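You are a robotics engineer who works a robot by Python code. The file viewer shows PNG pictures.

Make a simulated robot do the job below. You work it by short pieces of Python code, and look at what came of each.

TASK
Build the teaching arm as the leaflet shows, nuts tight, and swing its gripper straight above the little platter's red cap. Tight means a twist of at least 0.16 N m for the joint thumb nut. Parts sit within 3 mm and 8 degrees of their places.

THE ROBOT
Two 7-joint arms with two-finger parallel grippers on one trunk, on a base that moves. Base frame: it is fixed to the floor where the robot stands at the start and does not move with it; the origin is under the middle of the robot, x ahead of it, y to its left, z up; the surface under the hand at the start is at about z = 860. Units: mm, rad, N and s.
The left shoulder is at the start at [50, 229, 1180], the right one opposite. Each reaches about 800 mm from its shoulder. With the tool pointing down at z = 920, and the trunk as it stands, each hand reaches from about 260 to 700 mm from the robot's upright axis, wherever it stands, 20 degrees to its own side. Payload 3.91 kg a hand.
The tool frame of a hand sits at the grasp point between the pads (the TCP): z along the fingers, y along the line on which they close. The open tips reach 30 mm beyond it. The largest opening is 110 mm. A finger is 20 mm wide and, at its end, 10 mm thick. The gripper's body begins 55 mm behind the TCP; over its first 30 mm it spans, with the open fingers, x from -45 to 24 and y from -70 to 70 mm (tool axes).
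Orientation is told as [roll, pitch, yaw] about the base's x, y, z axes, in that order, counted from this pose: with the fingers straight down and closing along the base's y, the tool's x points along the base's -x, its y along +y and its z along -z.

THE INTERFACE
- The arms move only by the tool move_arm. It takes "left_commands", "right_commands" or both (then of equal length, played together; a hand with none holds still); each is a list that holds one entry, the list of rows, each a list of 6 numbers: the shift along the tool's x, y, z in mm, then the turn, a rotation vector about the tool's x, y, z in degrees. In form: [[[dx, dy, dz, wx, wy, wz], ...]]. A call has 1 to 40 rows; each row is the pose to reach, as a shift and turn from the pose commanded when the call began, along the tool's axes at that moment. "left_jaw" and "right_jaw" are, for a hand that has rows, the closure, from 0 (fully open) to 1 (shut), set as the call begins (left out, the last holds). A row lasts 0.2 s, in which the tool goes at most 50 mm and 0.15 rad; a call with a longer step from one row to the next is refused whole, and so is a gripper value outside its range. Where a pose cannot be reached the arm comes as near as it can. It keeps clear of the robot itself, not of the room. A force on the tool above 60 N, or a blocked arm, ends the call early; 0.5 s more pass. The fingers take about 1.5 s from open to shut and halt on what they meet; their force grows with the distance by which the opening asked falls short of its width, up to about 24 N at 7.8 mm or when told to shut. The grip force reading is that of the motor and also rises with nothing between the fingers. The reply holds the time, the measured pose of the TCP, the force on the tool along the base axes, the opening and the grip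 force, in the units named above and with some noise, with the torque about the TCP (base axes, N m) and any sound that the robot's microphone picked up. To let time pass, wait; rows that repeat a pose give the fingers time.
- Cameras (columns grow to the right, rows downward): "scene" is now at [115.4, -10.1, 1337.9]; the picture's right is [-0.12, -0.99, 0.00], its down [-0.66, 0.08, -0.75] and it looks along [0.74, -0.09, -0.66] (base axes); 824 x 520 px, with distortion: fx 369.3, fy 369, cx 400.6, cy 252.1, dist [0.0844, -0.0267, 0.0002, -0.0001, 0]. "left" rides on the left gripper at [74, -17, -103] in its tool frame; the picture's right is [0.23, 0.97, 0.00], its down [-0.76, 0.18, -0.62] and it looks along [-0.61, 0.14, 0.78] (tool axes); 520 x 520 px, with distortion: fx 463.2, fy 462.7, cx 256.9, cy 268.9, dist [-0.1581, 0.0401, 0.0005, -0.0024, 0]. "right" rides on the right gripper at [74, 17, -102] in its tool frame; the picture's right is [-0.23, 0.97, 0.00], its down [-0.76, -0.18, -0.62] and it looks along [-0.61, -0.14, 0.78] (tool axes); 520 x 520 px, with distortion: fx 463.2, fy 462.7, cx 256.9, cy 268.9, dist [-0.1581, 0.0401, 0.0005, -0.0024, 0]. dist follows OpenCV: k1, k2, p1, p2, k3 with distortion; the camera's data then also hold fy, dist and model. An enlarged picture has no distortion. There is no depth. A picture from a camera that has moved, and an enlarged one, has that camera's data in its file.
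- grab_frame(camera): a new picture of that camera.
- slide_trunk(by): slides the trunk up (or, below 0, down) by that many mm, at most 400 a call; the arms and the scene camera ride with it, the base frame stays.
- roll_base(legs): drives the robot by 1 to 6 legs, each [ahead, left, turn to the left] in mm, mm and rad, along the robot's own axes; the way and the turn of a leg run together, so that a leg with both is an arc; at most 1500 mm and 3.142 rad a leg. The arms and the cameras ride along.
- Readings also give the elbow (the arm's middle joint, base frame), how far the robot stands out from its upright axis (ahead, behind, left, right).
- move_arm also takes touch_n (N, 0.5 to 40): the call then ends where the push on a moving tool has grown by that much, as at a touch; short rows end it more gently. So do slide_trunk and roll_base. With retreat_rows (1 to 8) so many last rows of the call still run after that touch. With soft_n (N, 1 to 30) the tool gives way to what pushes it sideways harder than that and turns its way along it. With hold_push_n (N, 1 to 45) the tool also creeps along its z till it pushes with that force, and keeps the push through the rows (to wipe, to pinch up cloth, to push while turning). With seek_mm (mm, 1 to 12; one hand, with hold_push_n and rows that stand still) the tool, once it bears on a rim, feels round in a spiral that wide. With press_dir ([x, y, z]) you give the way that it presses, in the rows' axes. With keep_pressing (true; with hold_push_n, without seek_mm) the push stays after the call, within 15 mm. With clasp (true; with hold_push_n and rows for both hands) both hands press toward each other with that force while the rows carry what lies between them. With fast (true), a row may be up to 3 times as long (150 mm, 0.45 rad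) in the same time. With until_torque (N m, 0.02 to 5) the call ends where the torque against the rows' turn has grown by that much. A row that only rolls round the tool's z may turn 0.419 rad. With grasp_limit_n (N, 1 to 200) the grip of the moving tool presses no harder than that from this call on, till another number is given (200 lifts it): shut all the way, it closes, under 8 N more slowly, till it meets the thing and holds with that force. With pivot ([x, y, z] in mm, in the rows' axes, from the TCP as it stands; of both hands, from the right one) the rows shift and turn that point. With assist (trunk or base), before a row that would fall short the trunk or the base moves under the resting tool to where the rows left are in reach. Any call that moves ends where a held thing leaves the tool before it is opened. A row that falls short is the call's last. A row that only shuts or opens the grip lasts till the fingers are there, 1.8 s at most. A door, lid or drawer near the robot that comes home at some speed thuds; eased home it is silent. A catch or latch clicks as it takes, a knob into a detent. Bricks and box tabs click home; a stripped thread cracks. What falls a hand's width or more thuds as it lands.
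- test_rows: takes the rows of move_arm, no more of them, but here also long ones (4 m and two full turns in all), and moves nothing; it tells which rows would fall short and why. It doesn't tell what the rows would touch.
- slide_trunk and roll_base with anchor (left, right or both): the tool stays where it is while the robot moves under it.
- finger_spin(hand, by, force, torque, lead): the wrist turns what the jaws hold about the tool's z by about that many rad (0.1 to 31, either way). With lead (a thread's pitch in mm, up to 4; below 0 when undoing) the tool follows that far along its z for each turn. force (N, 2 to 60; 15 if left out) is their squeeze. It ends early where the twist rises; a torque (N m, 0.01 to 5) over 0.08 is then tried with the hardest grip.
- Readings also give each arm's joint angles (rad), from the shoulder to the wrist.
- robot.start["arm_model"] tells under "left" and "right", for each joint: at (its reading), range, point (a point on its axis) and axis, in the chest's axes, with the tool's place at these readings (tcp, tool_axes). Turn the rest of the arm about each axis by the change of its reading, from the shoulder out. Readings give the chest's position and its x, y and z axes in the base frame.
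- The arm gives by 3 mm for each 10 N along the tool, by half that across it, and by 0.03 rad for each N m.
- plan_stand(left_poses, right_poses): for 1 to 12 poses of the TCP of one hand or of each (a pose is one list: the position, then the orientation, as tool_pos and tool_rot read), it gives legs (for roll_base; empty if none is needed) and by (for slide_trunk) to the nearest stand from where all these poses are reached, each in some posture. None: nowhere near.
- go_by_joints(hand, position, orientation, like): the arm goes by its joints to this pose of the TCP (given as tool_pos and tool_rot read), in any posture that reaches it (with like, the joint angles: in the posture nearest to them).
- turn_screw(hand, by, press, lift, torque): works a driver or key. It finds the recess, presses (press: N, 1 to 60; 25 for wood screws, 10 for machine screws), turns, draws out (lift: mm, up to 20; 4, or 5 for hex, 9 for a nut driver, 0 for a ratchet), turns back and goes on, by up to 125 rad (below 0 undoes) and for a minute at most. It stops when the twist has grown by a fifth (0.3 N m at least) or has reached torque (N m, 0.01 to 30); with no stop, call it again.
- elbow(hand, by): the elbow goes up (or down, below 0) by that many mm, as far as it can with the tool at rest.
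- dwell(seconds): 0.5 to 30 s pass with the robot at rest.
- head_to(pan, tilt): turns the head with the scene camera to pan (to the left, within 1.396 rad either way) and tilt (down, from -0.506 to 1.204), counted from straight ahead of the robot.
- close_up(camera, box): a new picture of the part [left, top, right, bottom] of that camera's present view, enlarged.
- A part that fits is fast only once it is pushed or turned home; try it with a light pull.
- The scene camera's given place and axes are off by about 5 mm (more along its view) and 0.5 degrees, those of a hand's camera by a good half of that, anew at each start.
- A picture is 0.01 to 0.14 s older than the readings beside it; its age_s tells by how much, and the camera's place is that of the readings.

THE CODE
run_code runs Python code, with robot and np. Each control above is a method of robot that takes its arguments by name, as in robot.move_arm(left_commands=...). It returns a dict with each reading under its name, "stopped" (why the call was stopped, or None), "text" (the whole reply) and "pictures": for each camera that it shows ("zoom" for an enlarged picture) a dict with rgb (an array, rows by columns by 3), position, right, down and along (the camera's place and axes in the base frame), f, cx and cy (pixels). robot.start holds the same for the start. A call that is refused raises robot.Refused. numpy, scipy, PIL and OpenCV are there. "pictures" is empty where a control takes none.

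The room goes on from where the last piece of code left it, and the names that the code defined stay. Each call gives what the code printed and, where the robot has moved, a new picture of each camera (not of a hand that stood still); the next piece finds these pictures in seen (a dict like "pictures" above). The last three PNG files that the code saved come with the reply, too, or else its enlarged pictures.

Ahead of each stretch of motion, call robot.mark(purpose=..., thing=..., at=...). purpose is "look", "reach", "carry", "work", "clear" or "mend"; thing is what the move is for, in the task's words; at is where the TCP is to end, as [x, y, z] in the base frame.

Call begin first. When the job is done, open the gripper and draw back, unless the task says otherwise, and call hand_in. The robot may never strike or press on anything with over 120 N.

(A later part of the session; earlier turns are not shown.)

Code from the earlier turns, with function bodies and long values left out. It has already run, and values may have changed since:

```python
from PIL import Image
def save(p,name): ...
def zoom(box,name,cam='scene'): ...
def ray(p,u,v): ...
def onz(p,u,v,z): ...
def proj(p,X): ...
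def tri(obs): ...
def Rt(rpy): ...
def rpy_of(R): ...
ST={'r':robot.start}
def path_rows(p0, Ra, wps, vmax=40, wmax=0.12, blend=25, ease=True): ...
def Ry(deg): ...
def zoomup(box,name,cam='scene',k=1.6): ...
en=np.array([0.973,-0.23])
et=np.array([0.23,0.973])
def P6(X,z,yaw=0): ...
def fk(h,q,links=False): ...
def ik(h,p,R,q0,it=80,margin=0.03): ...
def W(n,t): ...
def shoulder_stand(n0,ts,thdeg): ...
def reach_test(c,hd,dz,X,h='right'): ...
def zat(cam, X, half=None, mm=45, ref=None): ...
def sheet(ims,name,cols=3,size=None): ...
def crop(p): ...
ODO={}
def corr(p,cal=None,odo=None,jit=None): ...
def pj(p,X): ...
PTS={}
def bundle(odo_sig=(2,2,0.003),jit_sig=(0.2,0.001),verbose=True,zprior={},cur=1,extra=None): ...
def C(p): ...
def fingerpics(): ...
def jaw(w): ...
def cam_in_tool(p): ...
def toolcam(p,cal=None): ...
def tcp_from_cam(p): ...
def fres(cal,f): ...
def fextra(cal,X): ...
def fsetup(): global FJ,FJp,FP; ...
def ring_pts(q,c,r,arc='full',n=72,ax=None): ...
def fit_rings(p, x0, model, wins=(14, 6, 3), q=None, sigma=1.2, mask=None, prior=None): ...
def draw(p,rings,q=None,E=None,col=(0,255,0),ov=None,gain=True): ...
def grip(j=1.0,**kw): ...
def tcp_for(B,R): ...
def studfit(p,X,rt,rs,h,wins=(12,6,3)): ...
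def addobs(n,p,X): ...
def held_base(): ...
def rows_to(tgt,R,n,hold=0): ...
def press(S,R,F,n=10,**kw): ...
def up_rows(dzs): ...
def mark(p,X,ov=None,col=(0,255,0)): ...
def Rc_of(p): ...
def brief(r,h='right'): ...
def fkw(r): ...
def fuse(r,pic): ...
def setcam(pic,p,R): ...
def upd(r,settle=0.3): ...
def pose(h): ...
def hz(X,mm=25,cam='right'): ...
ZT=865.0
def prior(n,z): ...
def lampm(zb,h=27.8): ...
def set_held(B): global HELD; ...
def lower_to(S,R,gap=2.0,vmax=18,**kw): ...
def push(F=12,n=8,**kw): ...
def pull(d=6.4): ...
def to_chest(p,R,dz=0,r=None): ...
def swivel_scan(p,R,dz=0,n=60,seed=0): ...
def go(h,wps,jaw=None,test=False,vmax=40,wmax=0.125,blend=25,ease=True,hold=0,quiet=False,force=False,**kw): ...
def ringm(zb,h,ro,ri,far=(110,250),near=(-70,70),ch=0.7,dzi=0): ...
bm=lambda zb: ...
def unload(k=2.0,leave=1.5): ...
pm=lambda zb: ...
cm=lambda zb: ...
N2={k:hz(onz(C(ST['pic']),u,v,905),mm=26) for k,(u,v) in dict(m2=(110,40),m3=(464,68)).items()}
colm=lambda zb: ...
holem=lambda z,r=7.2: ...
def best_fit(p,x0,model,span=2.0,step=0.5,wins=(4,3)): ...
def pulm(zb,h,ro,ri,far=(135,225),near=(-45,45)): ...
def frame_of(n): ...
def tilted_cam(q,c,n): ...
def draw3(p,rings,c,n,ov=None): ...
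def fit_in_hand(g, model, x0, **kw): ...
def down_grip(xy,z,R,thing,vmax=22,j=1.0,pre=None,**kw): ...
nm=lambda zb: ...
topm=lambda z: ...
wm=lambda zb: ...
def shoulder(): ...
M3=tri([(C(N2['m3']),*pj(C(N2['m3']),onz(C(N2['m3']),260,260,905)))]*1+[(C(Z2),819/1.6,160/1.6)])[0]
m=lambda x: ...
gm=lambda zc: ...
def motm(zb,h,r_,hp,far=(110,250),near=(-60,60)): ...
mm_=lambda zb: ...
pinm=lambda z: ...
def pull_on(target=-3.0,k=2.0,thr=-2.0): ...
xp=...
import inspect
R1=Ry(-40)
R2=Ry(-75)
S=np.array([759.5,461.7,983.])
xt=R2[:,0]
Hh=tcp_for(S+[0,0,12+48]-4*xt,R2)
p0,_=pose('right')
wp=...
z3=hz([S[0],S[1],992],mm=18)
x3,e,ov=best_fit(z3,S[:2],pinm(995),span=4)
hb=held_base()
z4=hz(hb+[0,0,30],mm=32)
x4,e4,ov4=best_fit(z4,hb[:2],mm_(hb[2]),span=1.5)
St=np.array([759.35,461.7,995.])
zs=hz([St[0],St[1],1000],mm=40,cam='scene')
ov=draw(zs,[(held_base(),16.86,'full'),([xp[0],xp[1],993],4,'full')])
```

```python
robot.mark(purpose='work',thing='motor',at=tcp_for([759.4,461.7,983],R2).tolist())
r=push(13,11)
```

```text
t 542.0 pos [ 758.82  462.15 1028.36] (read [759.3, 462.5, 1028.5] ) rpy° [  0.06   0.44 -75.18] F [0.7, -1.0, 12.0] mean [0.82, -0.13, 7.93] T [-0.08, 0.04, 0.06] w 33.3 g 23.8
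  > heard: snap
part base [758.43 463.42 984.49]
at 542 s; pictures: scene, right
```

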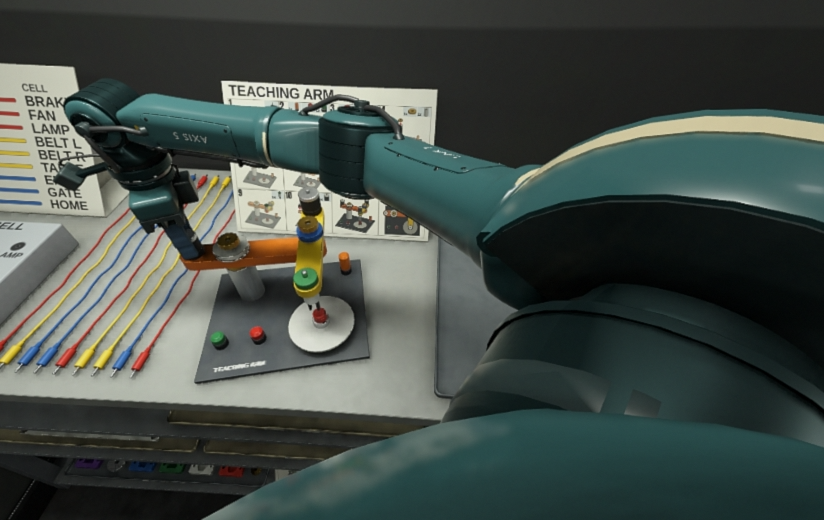

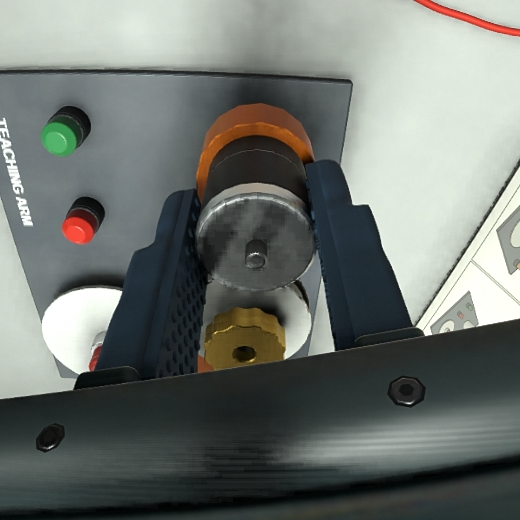

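```python
r=pull(6.6)
print(pull_on())
print(held_base())
```

```text
t 543.1 pos [ 759.41  462.1  1028.7 ] (read [759.9, 461.3, 1028.4] ) rpy° [  0.05   0.45 -75.28] F [0.6, -1.3, 4.3] mean [0.54, -1.16, 3.52] T [0.08, -0.1, 0.0] w 33.3 g 24.3
t 543.8 pos [ 759.89  460.52 1029.73] (read [759.6, 460.1, 1028.7] ) rpy° [  0.14   0.49 -75.24] F [1.0, -2.2, -0.5] mean [1.51, -2.04, 0.31] T [0.14, -0.14, 0.05] w 33.3 g 23.6
t 544.5 pos [ 759.85  460.41 1029.86] (read [759.6, 460.0, 1028.8] ) rpy° [  0.06   0.33 -75.22] F [0.7, -2.9, -3.3] mean [0.76, -3.06, -3.07] T [0.13, -0.15, 0.04] w 33.3 g 23.9
True
[759.49 461.59 985.98]
at 545 s; pictures: scene
```

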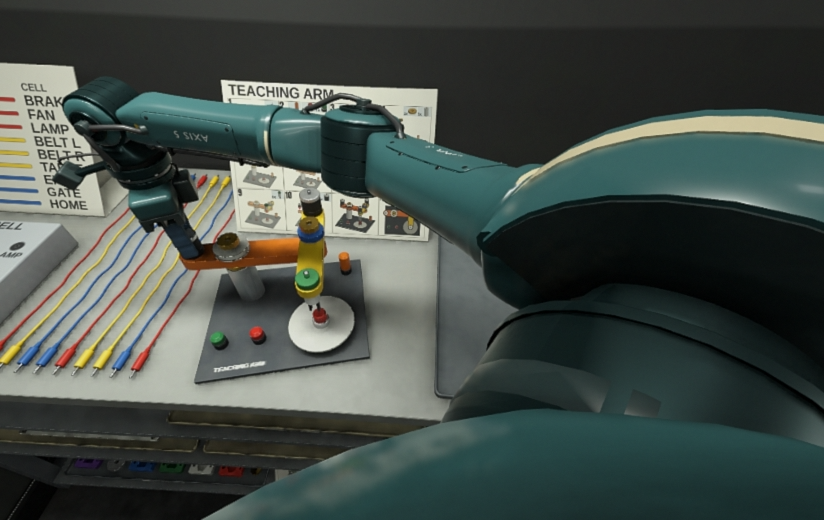

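```python
p0,_=pose('right')
up=np.array([755,445,1105.])
robot.mark(purpose='clear',thing='motor',at=up.tolist())
r=grip(jaw(50))
p0,_=pose('right')
r=go('right',[(p0+[0,0,48],R2),(up,R2)],vmax=30)
zs=hz([759.5,461.7,1000],mm=45,cam='scene')
zh=hz([759.5,461.7,1010],mm=45)
sheet([zs['rgb'],zh['rgb']],'a.png',cols=2)
```

```text
t 545.5 pos [ 759.53  460.72 1029.92] (read [759.2, 460.3, 1028.9] ) rpy° [  0.16   0.35 -75.21] F [0.1, 1.0, 0.0] mean [0.16, -0.21, -0.16] T [-0.03, -0.01, 0.03] w 50.3 g 0.1
t 547.0 pos [ 756.59  445.58 1107.25] (read [757.0, 445.4, 1107.2] ) rpy° [ -0.41   0.03 -75.31] F [0.9, -0.7, 0.1] mean None T [-0.01, -0.03, 0.0] w 50.3 g 0.0
at 547 s; pictures: scene, right, a.png
```

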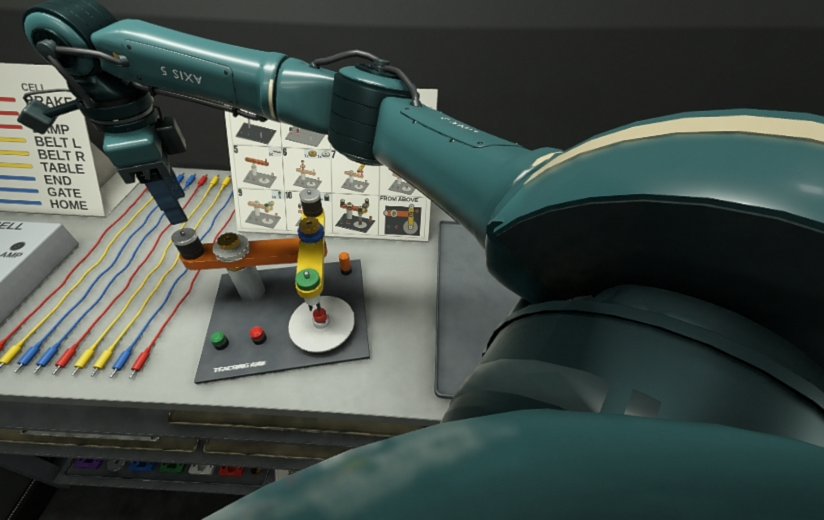

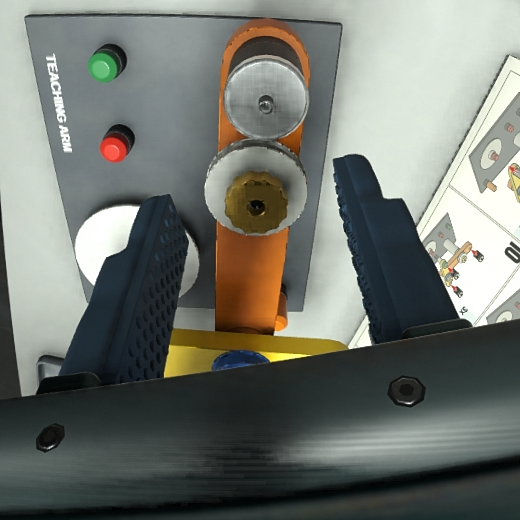

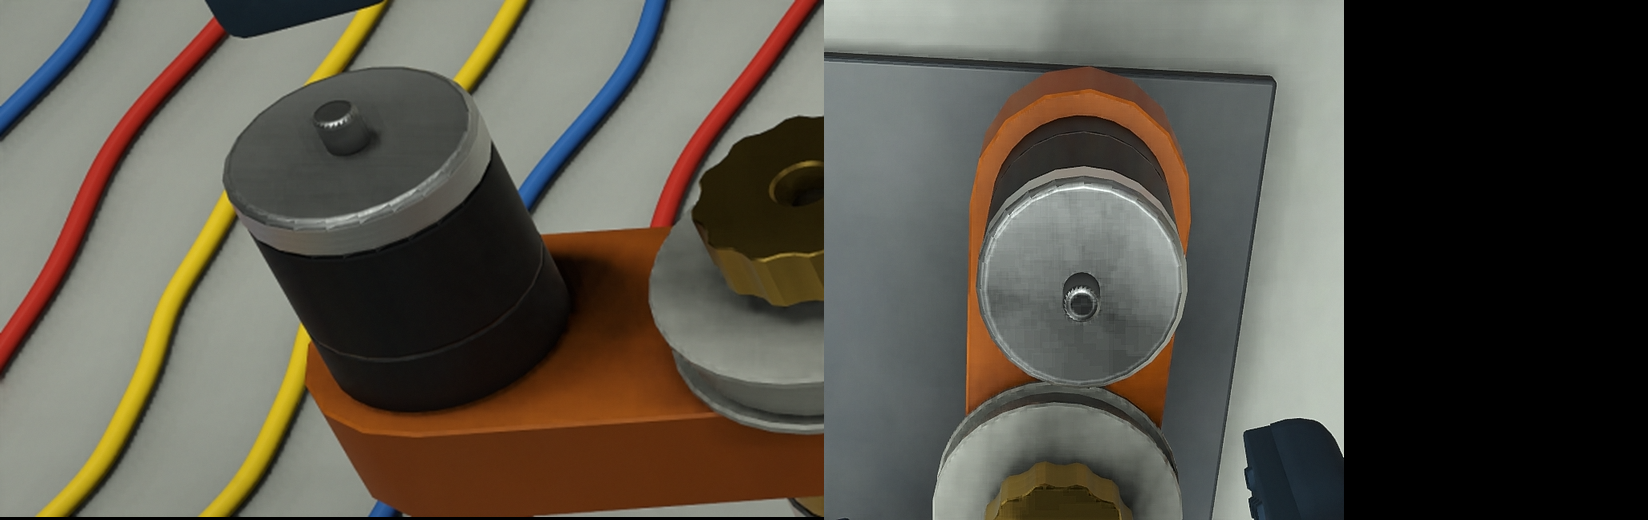

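```python
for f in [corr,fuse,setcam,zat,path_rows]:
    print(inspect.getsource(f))
print(type(M3), type(N2), list(N2.keys()) if isinstance(N2,dict) else None)
print({k:v for k,v in PTS.items()})
print(robot.plan_stand(right_poses=[[731,-473,909,0,0,-0.9],[731,-473,960,0,0,-0.9],[650,276,1057,0,0,0.0],[650,276,1120,0,0,0.0]])['text'])
```

```text
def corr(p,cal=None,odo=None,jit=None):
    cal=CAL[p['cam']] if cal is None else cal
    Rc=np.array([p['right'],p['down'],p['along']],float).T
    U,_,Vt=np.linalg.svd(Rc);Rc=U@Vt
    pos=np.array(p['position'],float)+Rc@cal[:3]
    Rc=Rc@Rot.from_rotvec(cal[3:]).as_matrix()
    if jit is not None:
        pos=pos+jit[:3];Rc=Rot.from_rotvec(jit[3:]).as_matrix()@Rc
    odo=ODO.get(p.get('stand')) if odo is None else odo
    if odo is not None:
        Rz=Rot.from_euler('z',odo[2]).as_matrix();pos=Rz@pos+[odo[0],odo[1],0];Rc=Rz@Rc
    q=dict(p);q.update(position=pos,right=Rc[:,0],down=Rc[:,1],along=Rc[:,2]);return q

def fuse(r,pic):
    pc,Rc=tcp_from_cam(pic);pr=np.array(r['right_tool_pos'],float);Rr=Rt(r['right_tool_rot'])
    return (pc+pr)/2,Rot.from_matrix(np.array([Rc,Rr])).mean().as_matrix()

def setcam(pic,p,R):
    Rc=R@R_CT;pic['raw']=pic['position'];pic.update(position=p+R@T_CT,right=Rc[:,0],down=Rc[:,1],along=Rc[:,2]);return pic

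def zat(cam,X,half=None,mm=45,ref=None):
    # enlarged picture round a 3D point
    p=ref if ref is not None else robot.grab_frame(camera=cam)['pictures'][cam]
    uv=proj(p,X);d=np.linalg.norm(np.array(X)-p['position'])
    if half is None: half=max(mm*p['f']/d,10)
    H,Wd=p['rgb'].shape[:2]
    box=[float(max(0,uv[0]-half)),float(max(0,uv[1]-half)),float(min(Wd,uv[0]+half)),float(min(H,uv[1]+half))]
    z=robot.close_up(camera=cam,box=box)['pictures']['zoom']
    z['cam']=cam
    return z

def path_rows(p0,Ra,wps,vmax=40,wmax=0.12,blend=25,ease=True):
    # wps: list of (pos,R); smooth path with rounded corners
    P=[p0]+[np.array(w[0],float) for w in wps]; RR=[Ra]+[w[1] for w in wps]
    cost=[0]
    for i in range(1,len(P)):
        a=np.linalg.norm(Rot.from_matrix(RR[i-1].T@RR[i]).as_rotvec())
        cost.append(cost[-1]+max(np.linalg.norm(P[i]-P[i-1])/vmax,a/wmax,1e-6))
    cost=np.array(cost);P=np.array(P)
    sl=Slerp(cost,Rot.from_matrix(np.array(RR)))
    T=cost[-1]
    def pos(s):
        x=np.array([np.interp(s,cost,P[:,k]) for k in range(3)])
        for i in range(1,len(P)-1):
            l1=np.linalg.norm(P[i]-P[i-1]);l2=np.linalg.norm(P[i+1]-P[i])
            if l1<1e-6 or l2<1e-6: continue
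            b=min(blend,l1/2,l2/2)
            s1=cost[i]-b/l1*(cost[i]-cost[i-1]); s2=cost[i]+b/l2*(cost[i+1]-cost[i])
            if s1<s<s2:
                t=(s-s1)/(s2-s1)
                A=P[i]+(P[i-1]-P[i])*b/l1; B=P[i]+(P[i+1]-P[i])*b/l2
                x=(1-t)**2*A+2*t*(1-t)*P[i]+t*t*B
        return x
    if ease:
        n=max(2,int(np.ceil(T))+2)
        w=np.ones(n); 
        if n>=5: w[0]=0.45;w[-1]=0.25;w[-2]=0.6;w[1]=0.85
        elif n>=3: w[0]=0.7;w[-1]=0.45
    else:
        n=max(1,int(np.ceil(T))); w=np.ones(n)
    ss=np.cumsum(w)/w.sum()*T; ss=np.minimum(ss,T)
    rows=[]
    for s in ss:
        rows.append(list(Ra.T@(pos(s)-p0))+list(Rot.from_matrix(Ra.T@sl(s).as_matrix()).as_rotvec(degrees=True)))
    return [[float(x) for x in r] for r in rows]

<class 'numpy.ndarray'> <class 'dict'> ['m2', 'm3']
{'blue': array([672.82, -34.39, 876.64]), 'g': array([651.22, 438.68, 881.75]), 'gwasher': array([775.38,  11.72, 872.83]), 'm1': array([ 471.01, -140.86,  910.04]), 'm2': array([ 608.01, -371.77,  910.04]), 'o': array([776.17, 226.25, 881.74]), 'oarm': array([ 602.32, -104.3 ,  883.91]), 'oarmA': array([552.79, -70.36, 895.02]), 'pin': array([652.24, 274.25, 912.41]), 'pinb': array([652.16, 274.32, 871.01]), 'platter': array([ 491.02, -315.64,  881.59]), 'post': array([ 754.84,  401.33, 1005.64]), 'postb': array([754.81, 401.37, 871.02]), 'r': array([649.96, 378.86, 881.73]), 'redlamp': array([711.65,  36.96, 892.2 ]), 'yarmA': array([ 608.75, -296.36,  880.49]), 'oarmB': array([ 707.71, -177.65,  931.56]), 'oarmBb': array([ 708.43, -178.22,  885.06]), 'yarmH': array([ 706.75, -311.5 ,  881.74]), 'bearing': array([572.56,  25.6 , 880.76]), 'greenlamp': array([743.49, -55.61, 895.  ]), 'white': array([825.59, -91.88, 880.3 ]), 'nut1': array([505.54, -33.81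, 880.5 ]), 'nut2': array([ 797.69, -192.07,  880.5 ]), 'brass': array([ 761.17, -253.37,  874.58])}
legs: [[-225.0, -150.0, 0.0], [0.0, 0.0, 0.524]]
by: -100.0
at 547 s; pictures: scene
```

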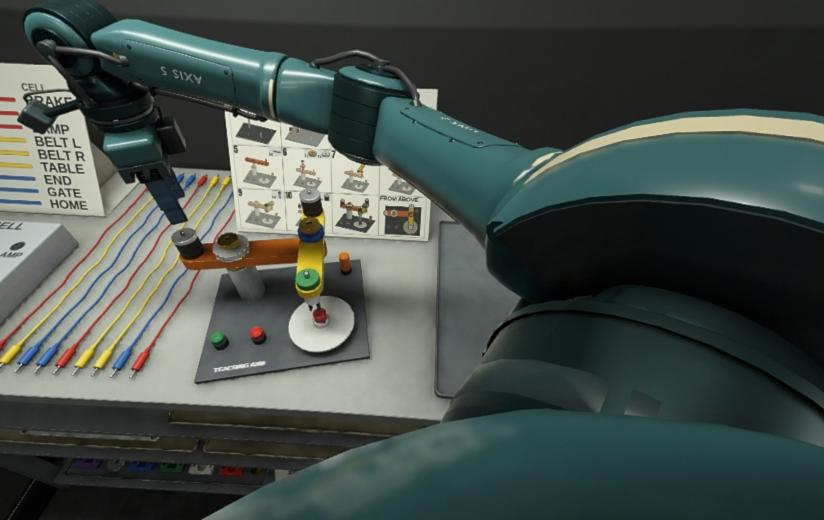

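```python
print(M3, type(N2['m3']), ODO)
v=N2['m3']
if isinstance(v,dict):
    Image.fromarray(mark(v,[[731,-473,905],[733,-400,914]])).save('a.png')
else:
    print([type(a) for a in v])
en3=np.array([en[0],en[1],0]);et3=np.array([et[0],et[1],0])
p0,_=pose('right')
for sh in (120,150,180):
    d=-sh*et3-2*en3
    for yaw in (-75,-55,-30):
        Rm=Ry(yaw)
        A=np.array([731,-473,0.])-d
        wp=[(np.array([760,100,1105.]),Ry((yaw-75)/2)),(A+[0,0,985],Rm),(A+[0,0,909],Rm)]
        rows=path_rows(p0,pose('right')[1],wp,46,0.125,25,True)
        t=robot.test_rows(right_commands=[rows])
        print(sh,yaw,len(rows),t['text'][:200])
```

```text
[ 730.1  -467.33  911.91] <class 'dict'> {0: array([1.42, 0.42, 0.  ])}
120 -75 22 every row is in reach
120 -55 22 every row is in reach
120 -30 22 right hand would fall short: row 20, 21, 22 (row 20: joint 7 at its end (1 is at the shoulder); short by 12.0 mm and 0.0 rad; another posture of the arm reaches the last pose; with assist the robot lo
150 -75 21 every row is in reach
150 -55 21 every row is in reach
150 -30 21 every row is in reach
180 -75 21 every row is in reach
180 -55 21 every row is in reach
180 -30 21 every row is in reach
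at 547 s; pictures: scene, a.png
```

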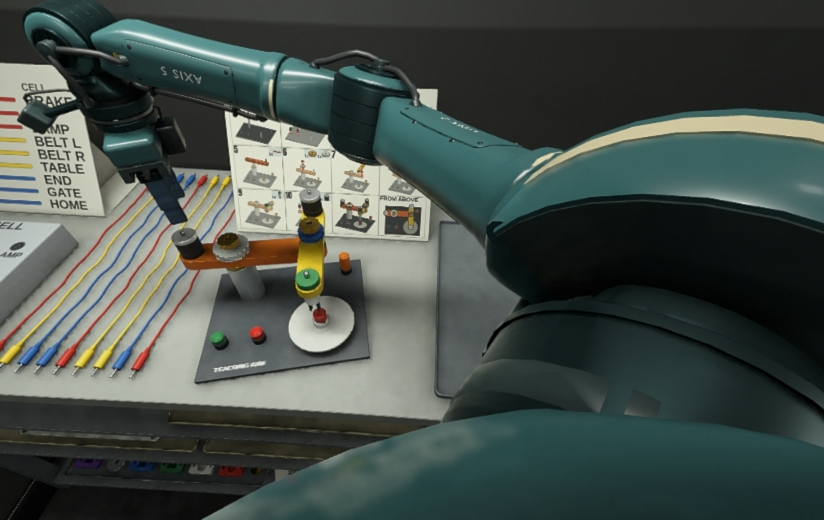

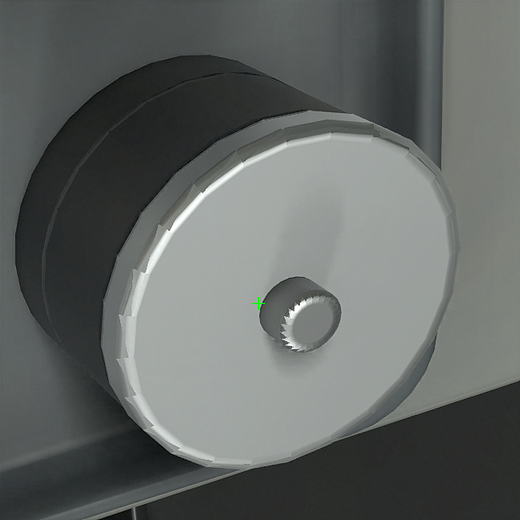

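```python
REF1={}
for k,X,mm in [('cap',[652,275,935],40),('collar',[648,278,1005],40),('green',[651.2,438.7,890],20),('red',[650,378.9,890],20),('orange',[776.2,226.3,895],25),('elbow',[750,271,1020],40)]:
    REF1[k]=hz(X,mm=mm,cam='scene')
sheet([REF1[k]['rgb'] for k in REF1],'a.png',cols=3,size=560)
print(C(REF1['cap'])['position'])
```

```text
[ 285.16  200.59 1429.14]
at 547 s; pictures: a.png
```

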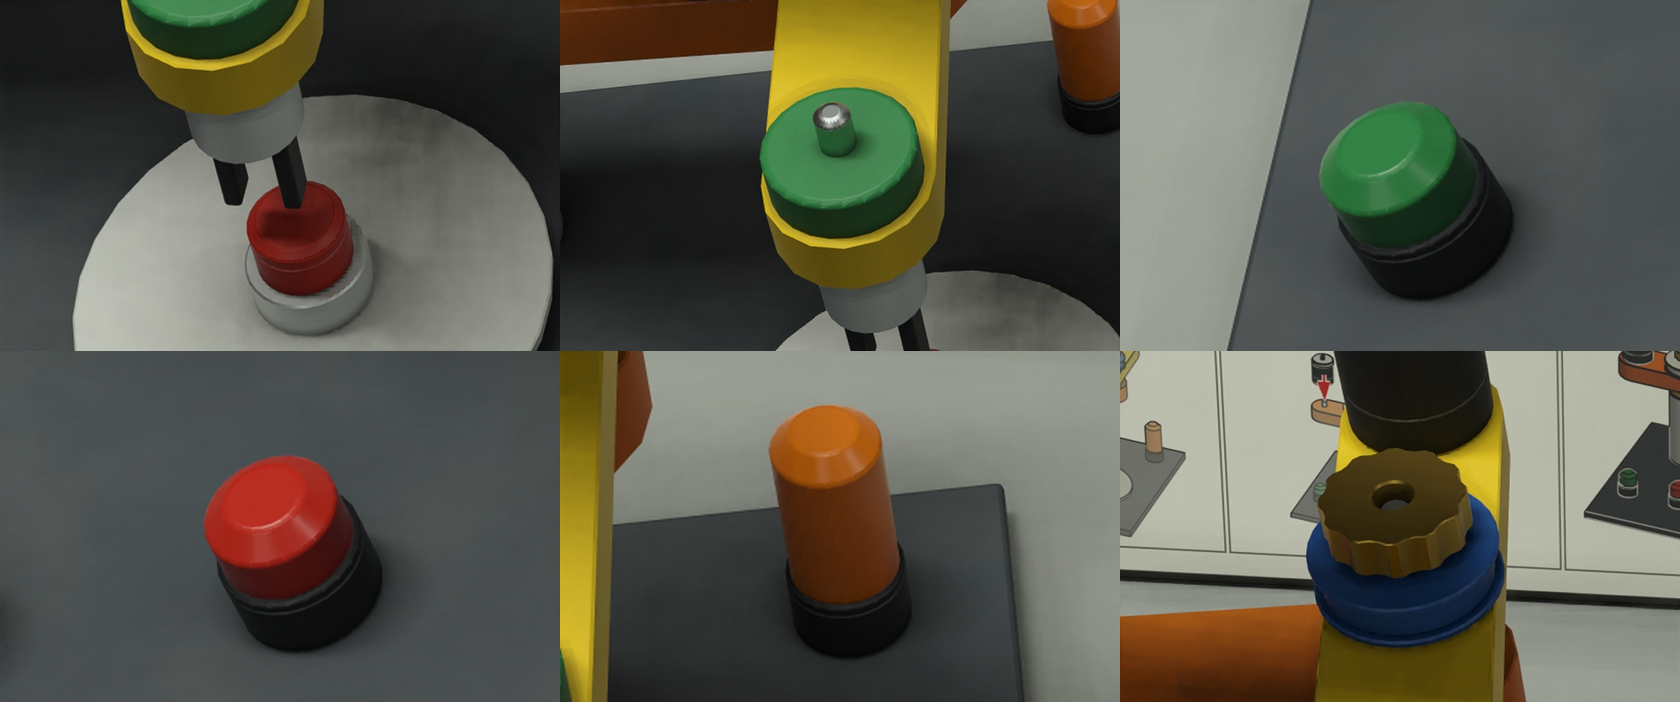

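```python
d=-150*et3-2*en3
hd=0.739
ah=d[0]*np.cos(hd)+d[1]*np.sin(hd);lf=-d[0]*np.sin(hd)+d[1]*np.cos(hd)
print(d,ah,lf)
robot.mark(purpose='reach',thing='motor',at=[731,-473,911])
r=robot.roll_base(legs=[[float(ah),float(lf),0.0]])
STAND=2
upd(r);brief(r);print(r['robot x, y, heading'],shoulder())
```

```text
[ -36.45 -145.49   -0.  ] -124.93344616648433 -82.9896683025433
t 548.9 pos [ 720.75  301.28 1107.17] (read [720.7, 300.6, 1107.6] ) rpy° [ -0.52   0.1  -75.28] F [0.6, -0.5, -0.4] mean None T [-0.04, 0.0, -0.03] w 50.3 g 0.1
[140.0, 45.8, 0.737] [ 335.14  -92.2  1282.35]
at 549 s; pictures: scene, right, left
```

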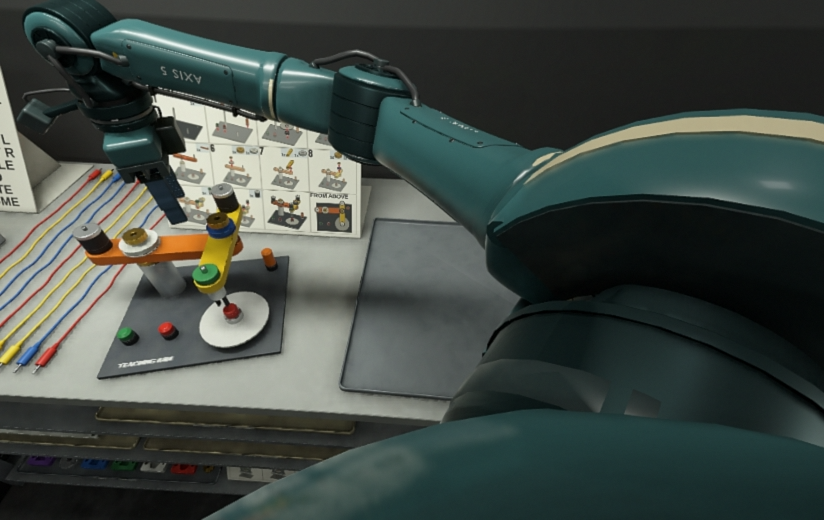

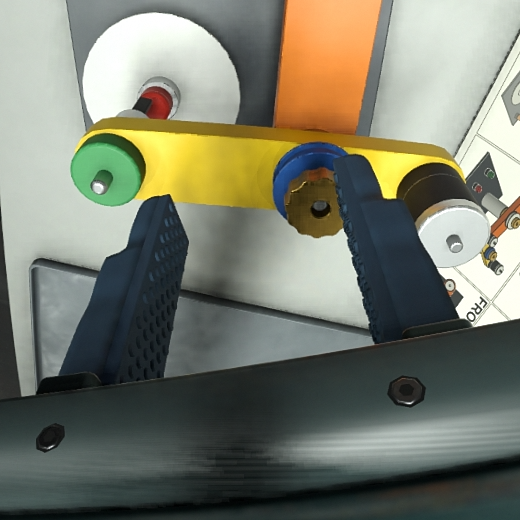

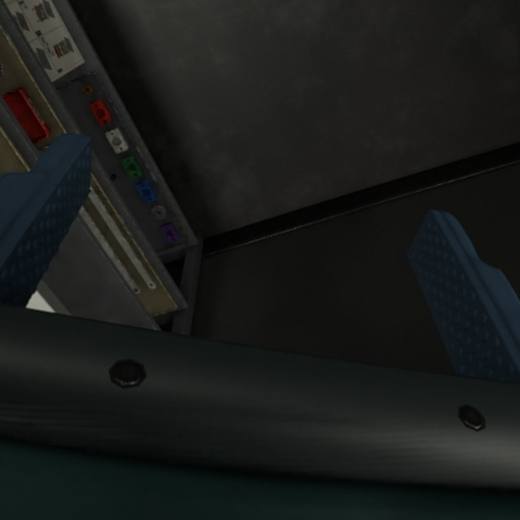

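```python
REF2={};HND2={}
for k,X,mm in [('cap',[652,275,930],30),('collar',[648,278,1012],28),('green',[651.2,438.7,890],20),('red',[650,378.9,890],20),('orange',[776.2,226.3,895],25),('elbow',[750,271,1020],40)]:
    REF2[k]=hz(X,mm=mm,cam='scene')
for k,X,mm in [('cap',[652,275,925],28),('collar',[648,278,1015],26),('elbow',[750,271,1025],30),('tail',[807,268,1040],30)]:
    HND2[k]=hz(X,mm=mm)
sheet([REF2[k]['rgb'] for k in REF2],'a.png',cols=3,size=560)
sheet([HND2[k]['rgb'] for k in HND2],'b.png',cols=2)
print(C(REF2['cap'])['position'],C(HND2['cap'])['position'])
```

```text
[ 249.76   56.69 1429.14] [ 720.35  377.22 1205.99]
at 549 s; pictures: a.png, b.png
```

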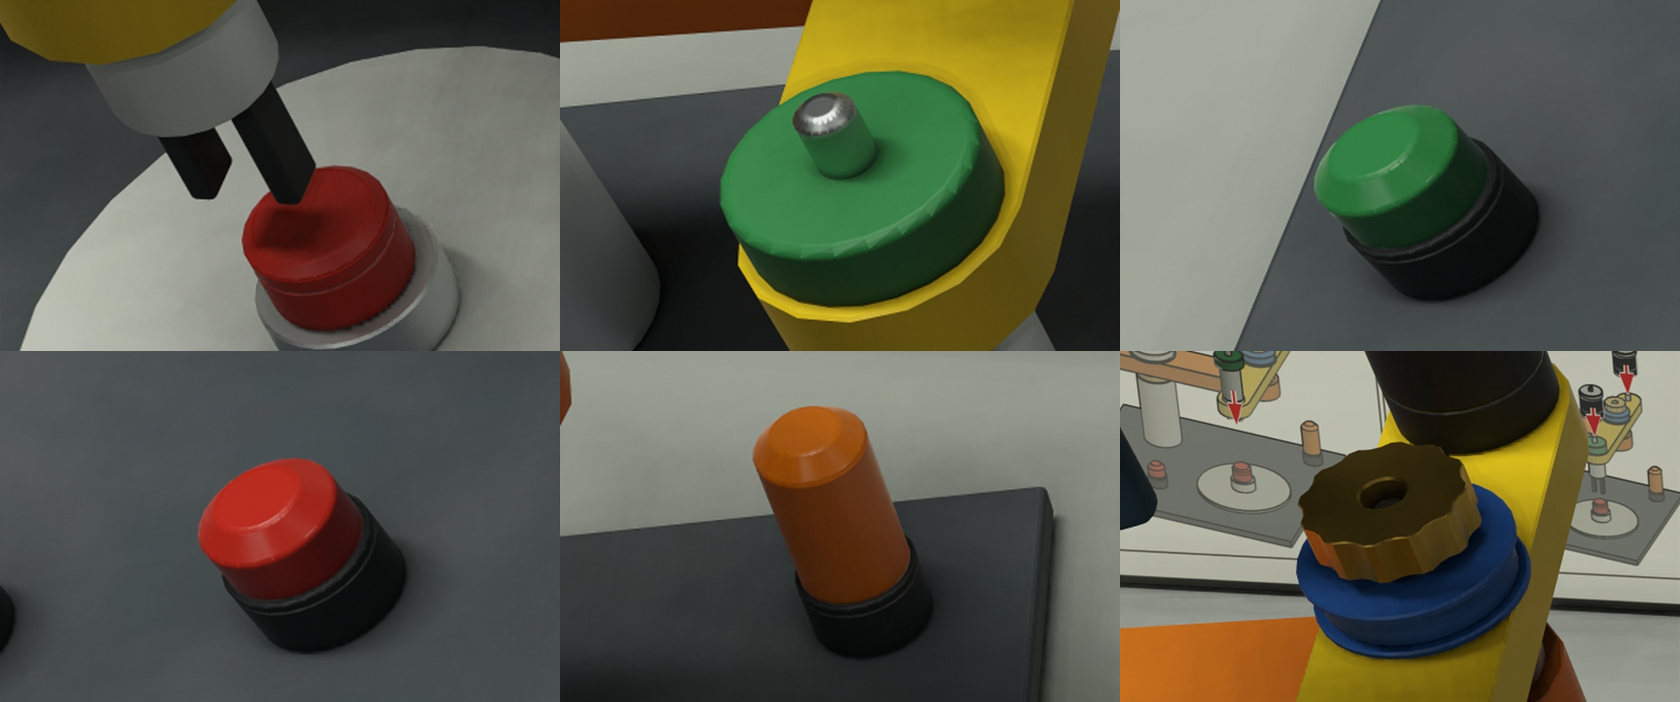

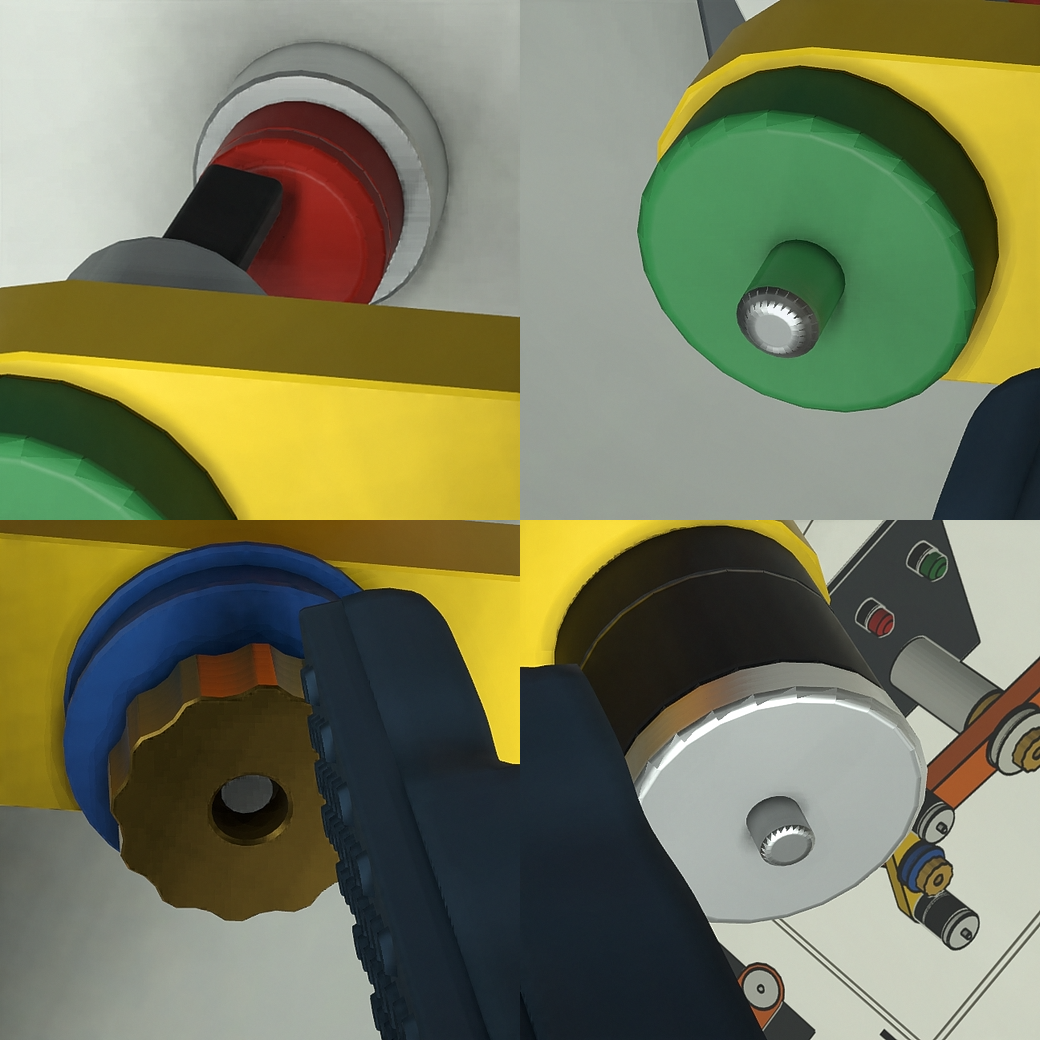

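```python
s=824/560
GP,e=tri([(C(HND2['collar']),251,327),(C(REF2['collar']),260*s,106.5*s)]);print('pin top',GP,e)
print(tri([(C(HND2['collar']),251,327),(C(REF1['collar']),272*s,111.5*s)]))
print(tri([(C(REF2['collar']),260*s,106.5*s),(C(REF1['collar']),272*s,111.5*s)]))
capm=lambda x:[([x[0],x[1],x[2]],x[3],'full')]
c0=onz(C(REF2['cap']),315*s,223*s,919);print(c0)
c1=onz(C(HND2['cap']),292,232,919);print(c1)
print(onz(C(REF1['cap']),298*s,223*s,919))
ims=[]
for p,c in ((REF2['cap'],c0),(HND2['cap'],c1)):
    ims.append(draw(p,[(c,10,'full')]))
sheet(ims,'a.png',cols=2)
for k,uv1,uv2,z in (('green',(1390-1120,147),(1386-1120,149),897),('red',(271,499-351),(268,501-351),897),('orange',(825-560,431-351),(810-560,433-351),915)):
    print(k,onz(C(REF1[k]),uv1[0]*s,uv1[1]*s,z),onz(C(REF2[k]),uv2[0]*s,uv2[1]*s,z))
```

```text
pin top [ 648.93  276.27 1024.76] [0.3, 0.3]
(array([ 648.94,  276.19, 1024.84]), [0.39, 0.39])
(array([ 648.76,  275.8 , 1025.26]), [0.06, 0.06])
[650.53 273.02 919.  ]
[653.95 276.71 919.  ]
[650.38 273.53 919.  ]
green [651.79 437.79 897.  ] [651.44 437.36 897.  ]
red [650.58 378.38 897.  ] [650.1  377.61 897.  ]
orange [781.23 226.4  915.  ] [780.77 226.83 915.  ]
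at 549 s; pictures: a.png
```

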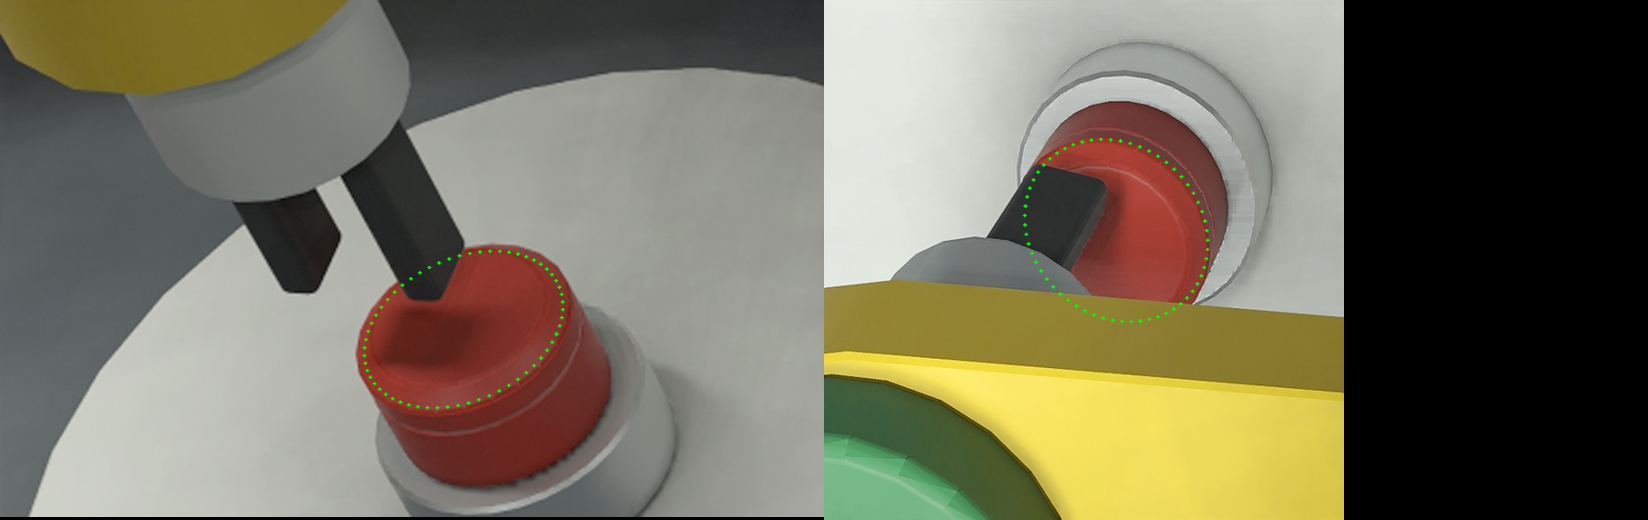

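```python
R3=Ry(-60)
Hm=np.array([731.5,-473,958.])
wp=[(np.array([735,60,1100.]),Ry(-70)),(Hm+[0,40,50],R3),(Hm,R3)]
robot.mark(purpose='reach',thing='motor',at=[731,-473,911])
r=go('right',wp,vmax=46,jaw=jaw(52),hold=1)
z1=hz([731,-473,ZT+30],mm=34)
x1,e,ov=best_fit(z1,[731,-473],mm_(ZT),span=5)
print(x1,e)
sheet([ov],'a.png',cols=1)
```

```text
t 553.3 pos [ 731.34 -473.55  959.26] (read [730.8, -473.3, 959.4] ) rpy° [  0.15   0.16 -59.96] F [0.7, -1.0, 0.2] mean None T [-0.03, 0.02, 0.0] w 52.4 g 0.1
[ 733.56 -474.88] 0.678768530486015
at 553 s; pictures: scene, right, a.png
```

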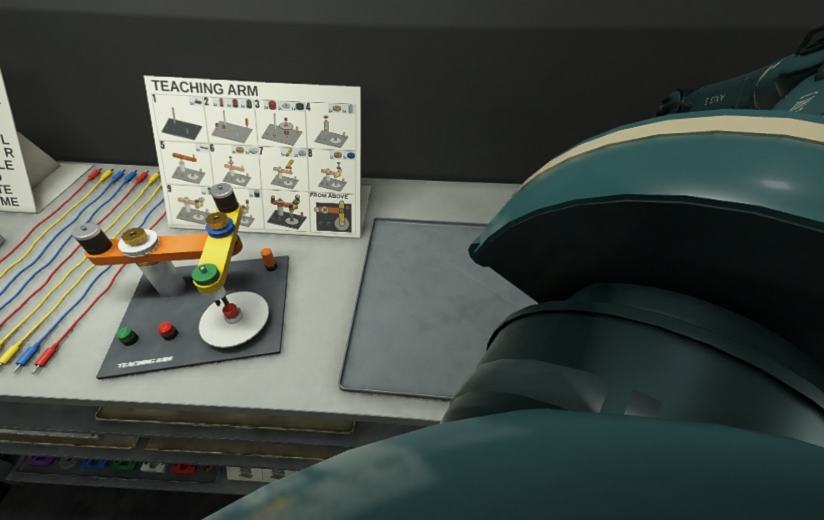

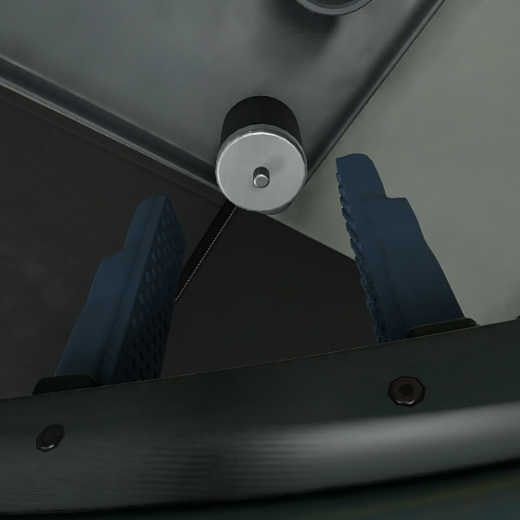

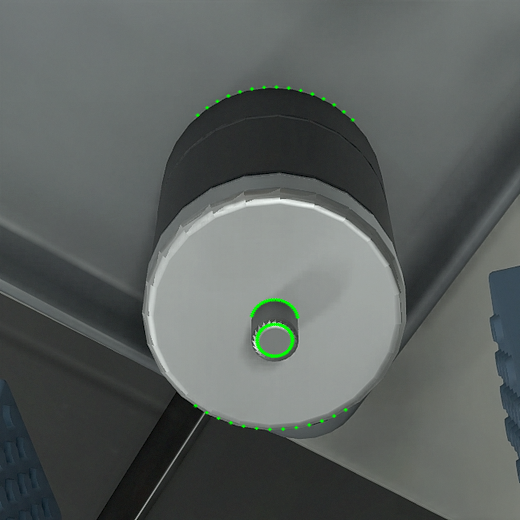

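```python
r=down_grip(x1,ZT+47,R3,'motor')
z2=hz([x1[0],x1[1],ZT+30],mm=32)
x2,e,ov=best_fit(z2,x1,mm_(ZT),span=2)
print(x2,e)
set_held([x2[0],x2[1],ZT])
sheet([ov],'a.png',cols=1)
p0,_=pose('right')
for yaw in (-60,-30,0):
    R4=Ry(yaw)
    Hh=tcp_for(GP+[0,0,48]-4*R4[:,0],R4)
    wp=[(p0+[0,0,50],R3),(np.array([715,-380,1030.]),Ry(-60+0.15*(yaw+60))),(Hh+[5,-70,12],R4),(Hh,R4)]
    print(yaw,Hh,go('right',wp,test=True,vmax=46))
```

```text
t 555.4 pos [ 733.01 -475.21  911.25] (read [732.8, -474.6, 911.1] ) rpy° [ -0.22  -0.24 -59.95] F [0.9, -0.7, 0.3] mean [0.33, 0.15, -0.01] T [0.06, 0.03, -0.01] w 33.1 g 23.9
[ 732.7  -474.31] 0.9588180405185138
held [ 1.12  0.36 46.24]
21 every row is in reach
-60 [ 651.17  271.65 1119.  ] True
21 every row is in reach
-30 [ 653.18  273.39 1119.  ] True
21 every row is in reach
0 [ 654.05  275.9  1119.  ] True
at 555 s; pictures: scene, right, a.png
```

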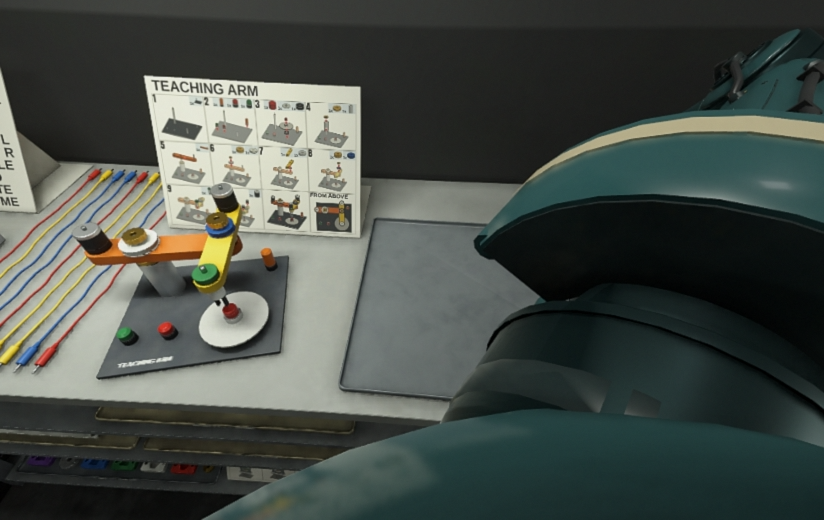

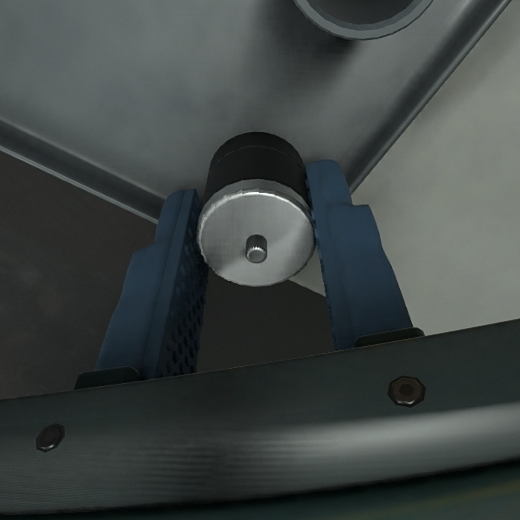

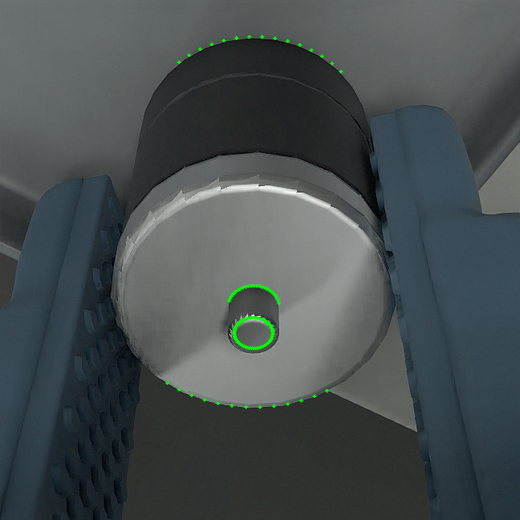

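```python
R4=Ry(-60)
Hh=tcp_for(GP+[0,0,48]-4*R4[:,0],R4)
p0,_=pose('right')
wp=[(p0+[-1,1,75],R3),(np.array([715,-370,1040.]),R4),(Hh+[5,-70,10],R4),(Hh,R4)]
robot.mark(purpose='carry',thing='motor',at=tcp_for(GP-[0,0,11.8],R4).tolist())
r=go('right',wp,vmax=46,hold=1)
z3=hz(GP-[0,0,8],mm=26)
x3,e,ov=best_fit(z3,GP[:2],gm(GP[2]-23.4),span=3)
print(x3,e)
hb=held_base()
z4=hz(hb+[0,0,30],mm=32)
x4,e4,ov4=best_fit(z4,hb[:2],mm_(hb[2]),span=1.5)
print('held',hb,x4,e4)
sheet([ov,ov4],'a.png',cols=2)
```

```text
t 560.0 pos [ 651.54  271.34 1120.75] (read [651.5, 271.1, 1120.3] ) rpy° [  0.14  -0.08 -59.95] F [-0.8, 0.0, -0.2] mean None T [0.02, 0.0, 0.01] w 33.1 g 24.0
[649.64 276.11] 1.3575656976403008
held [ 651.41  272.5  1074.51] [651.2  272.59] 0.9032460199599449
at 560 s; pictures: scene, right, a.png
```

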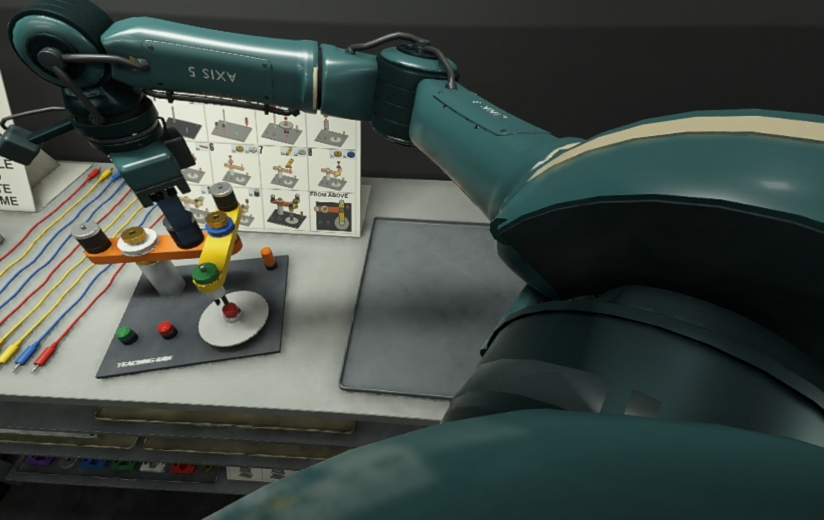

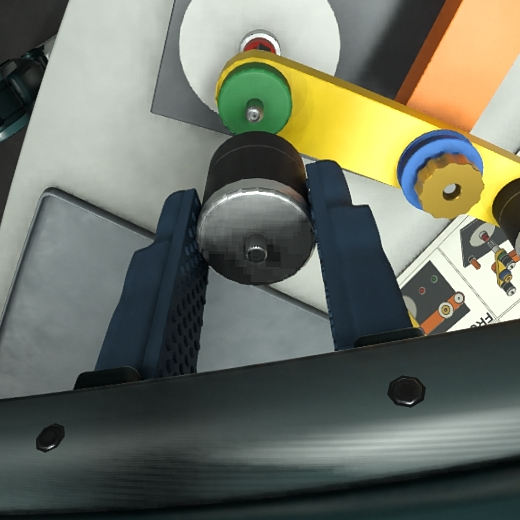

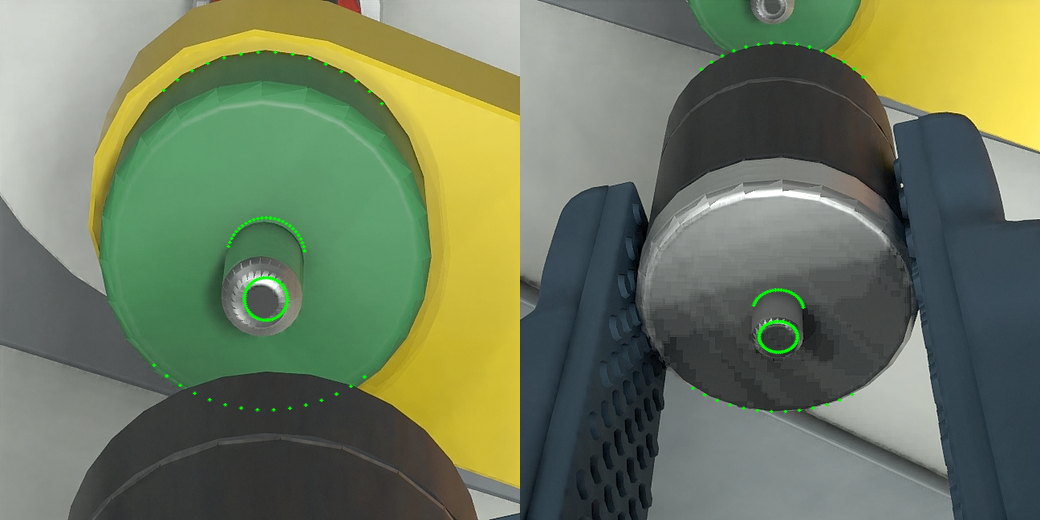

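```python
set_held([x4[0],x4[1],hb[2]])
pt=onz(C(z3),262,298,GP[2]);print(pt)
St=np.array([pt[0],pt[1],GP[2]])
r=lower_to(St,R4,gap=2.0)
print('held base',held_base())
zs=hz([St[0],St[1],1022],mm=32,cam='scene')
ov=draw(zs,[(held_base(),16.86,'full'),([St[0],St[1],1013],4,'full')])
sheet([ov],'a.png',cols=1)
```

```text
held [ 1.31  0.23 46.24]
[ 649.29  276.06 1024.76]
t 561.3 pos [ 650.77  275.33 1071.79] (read [651.2, 275.3, 1071.8] ) rpy° [  0.07  -0.02 -59.94] F [-0.5, 0.0, -0.7] mean None T [-0.02, 0.01, 0.01] w 33.1 g 24.4
held base [ 650.37  276.59 1025.55]
at 561 s; pictures: scene, right, a.png
```

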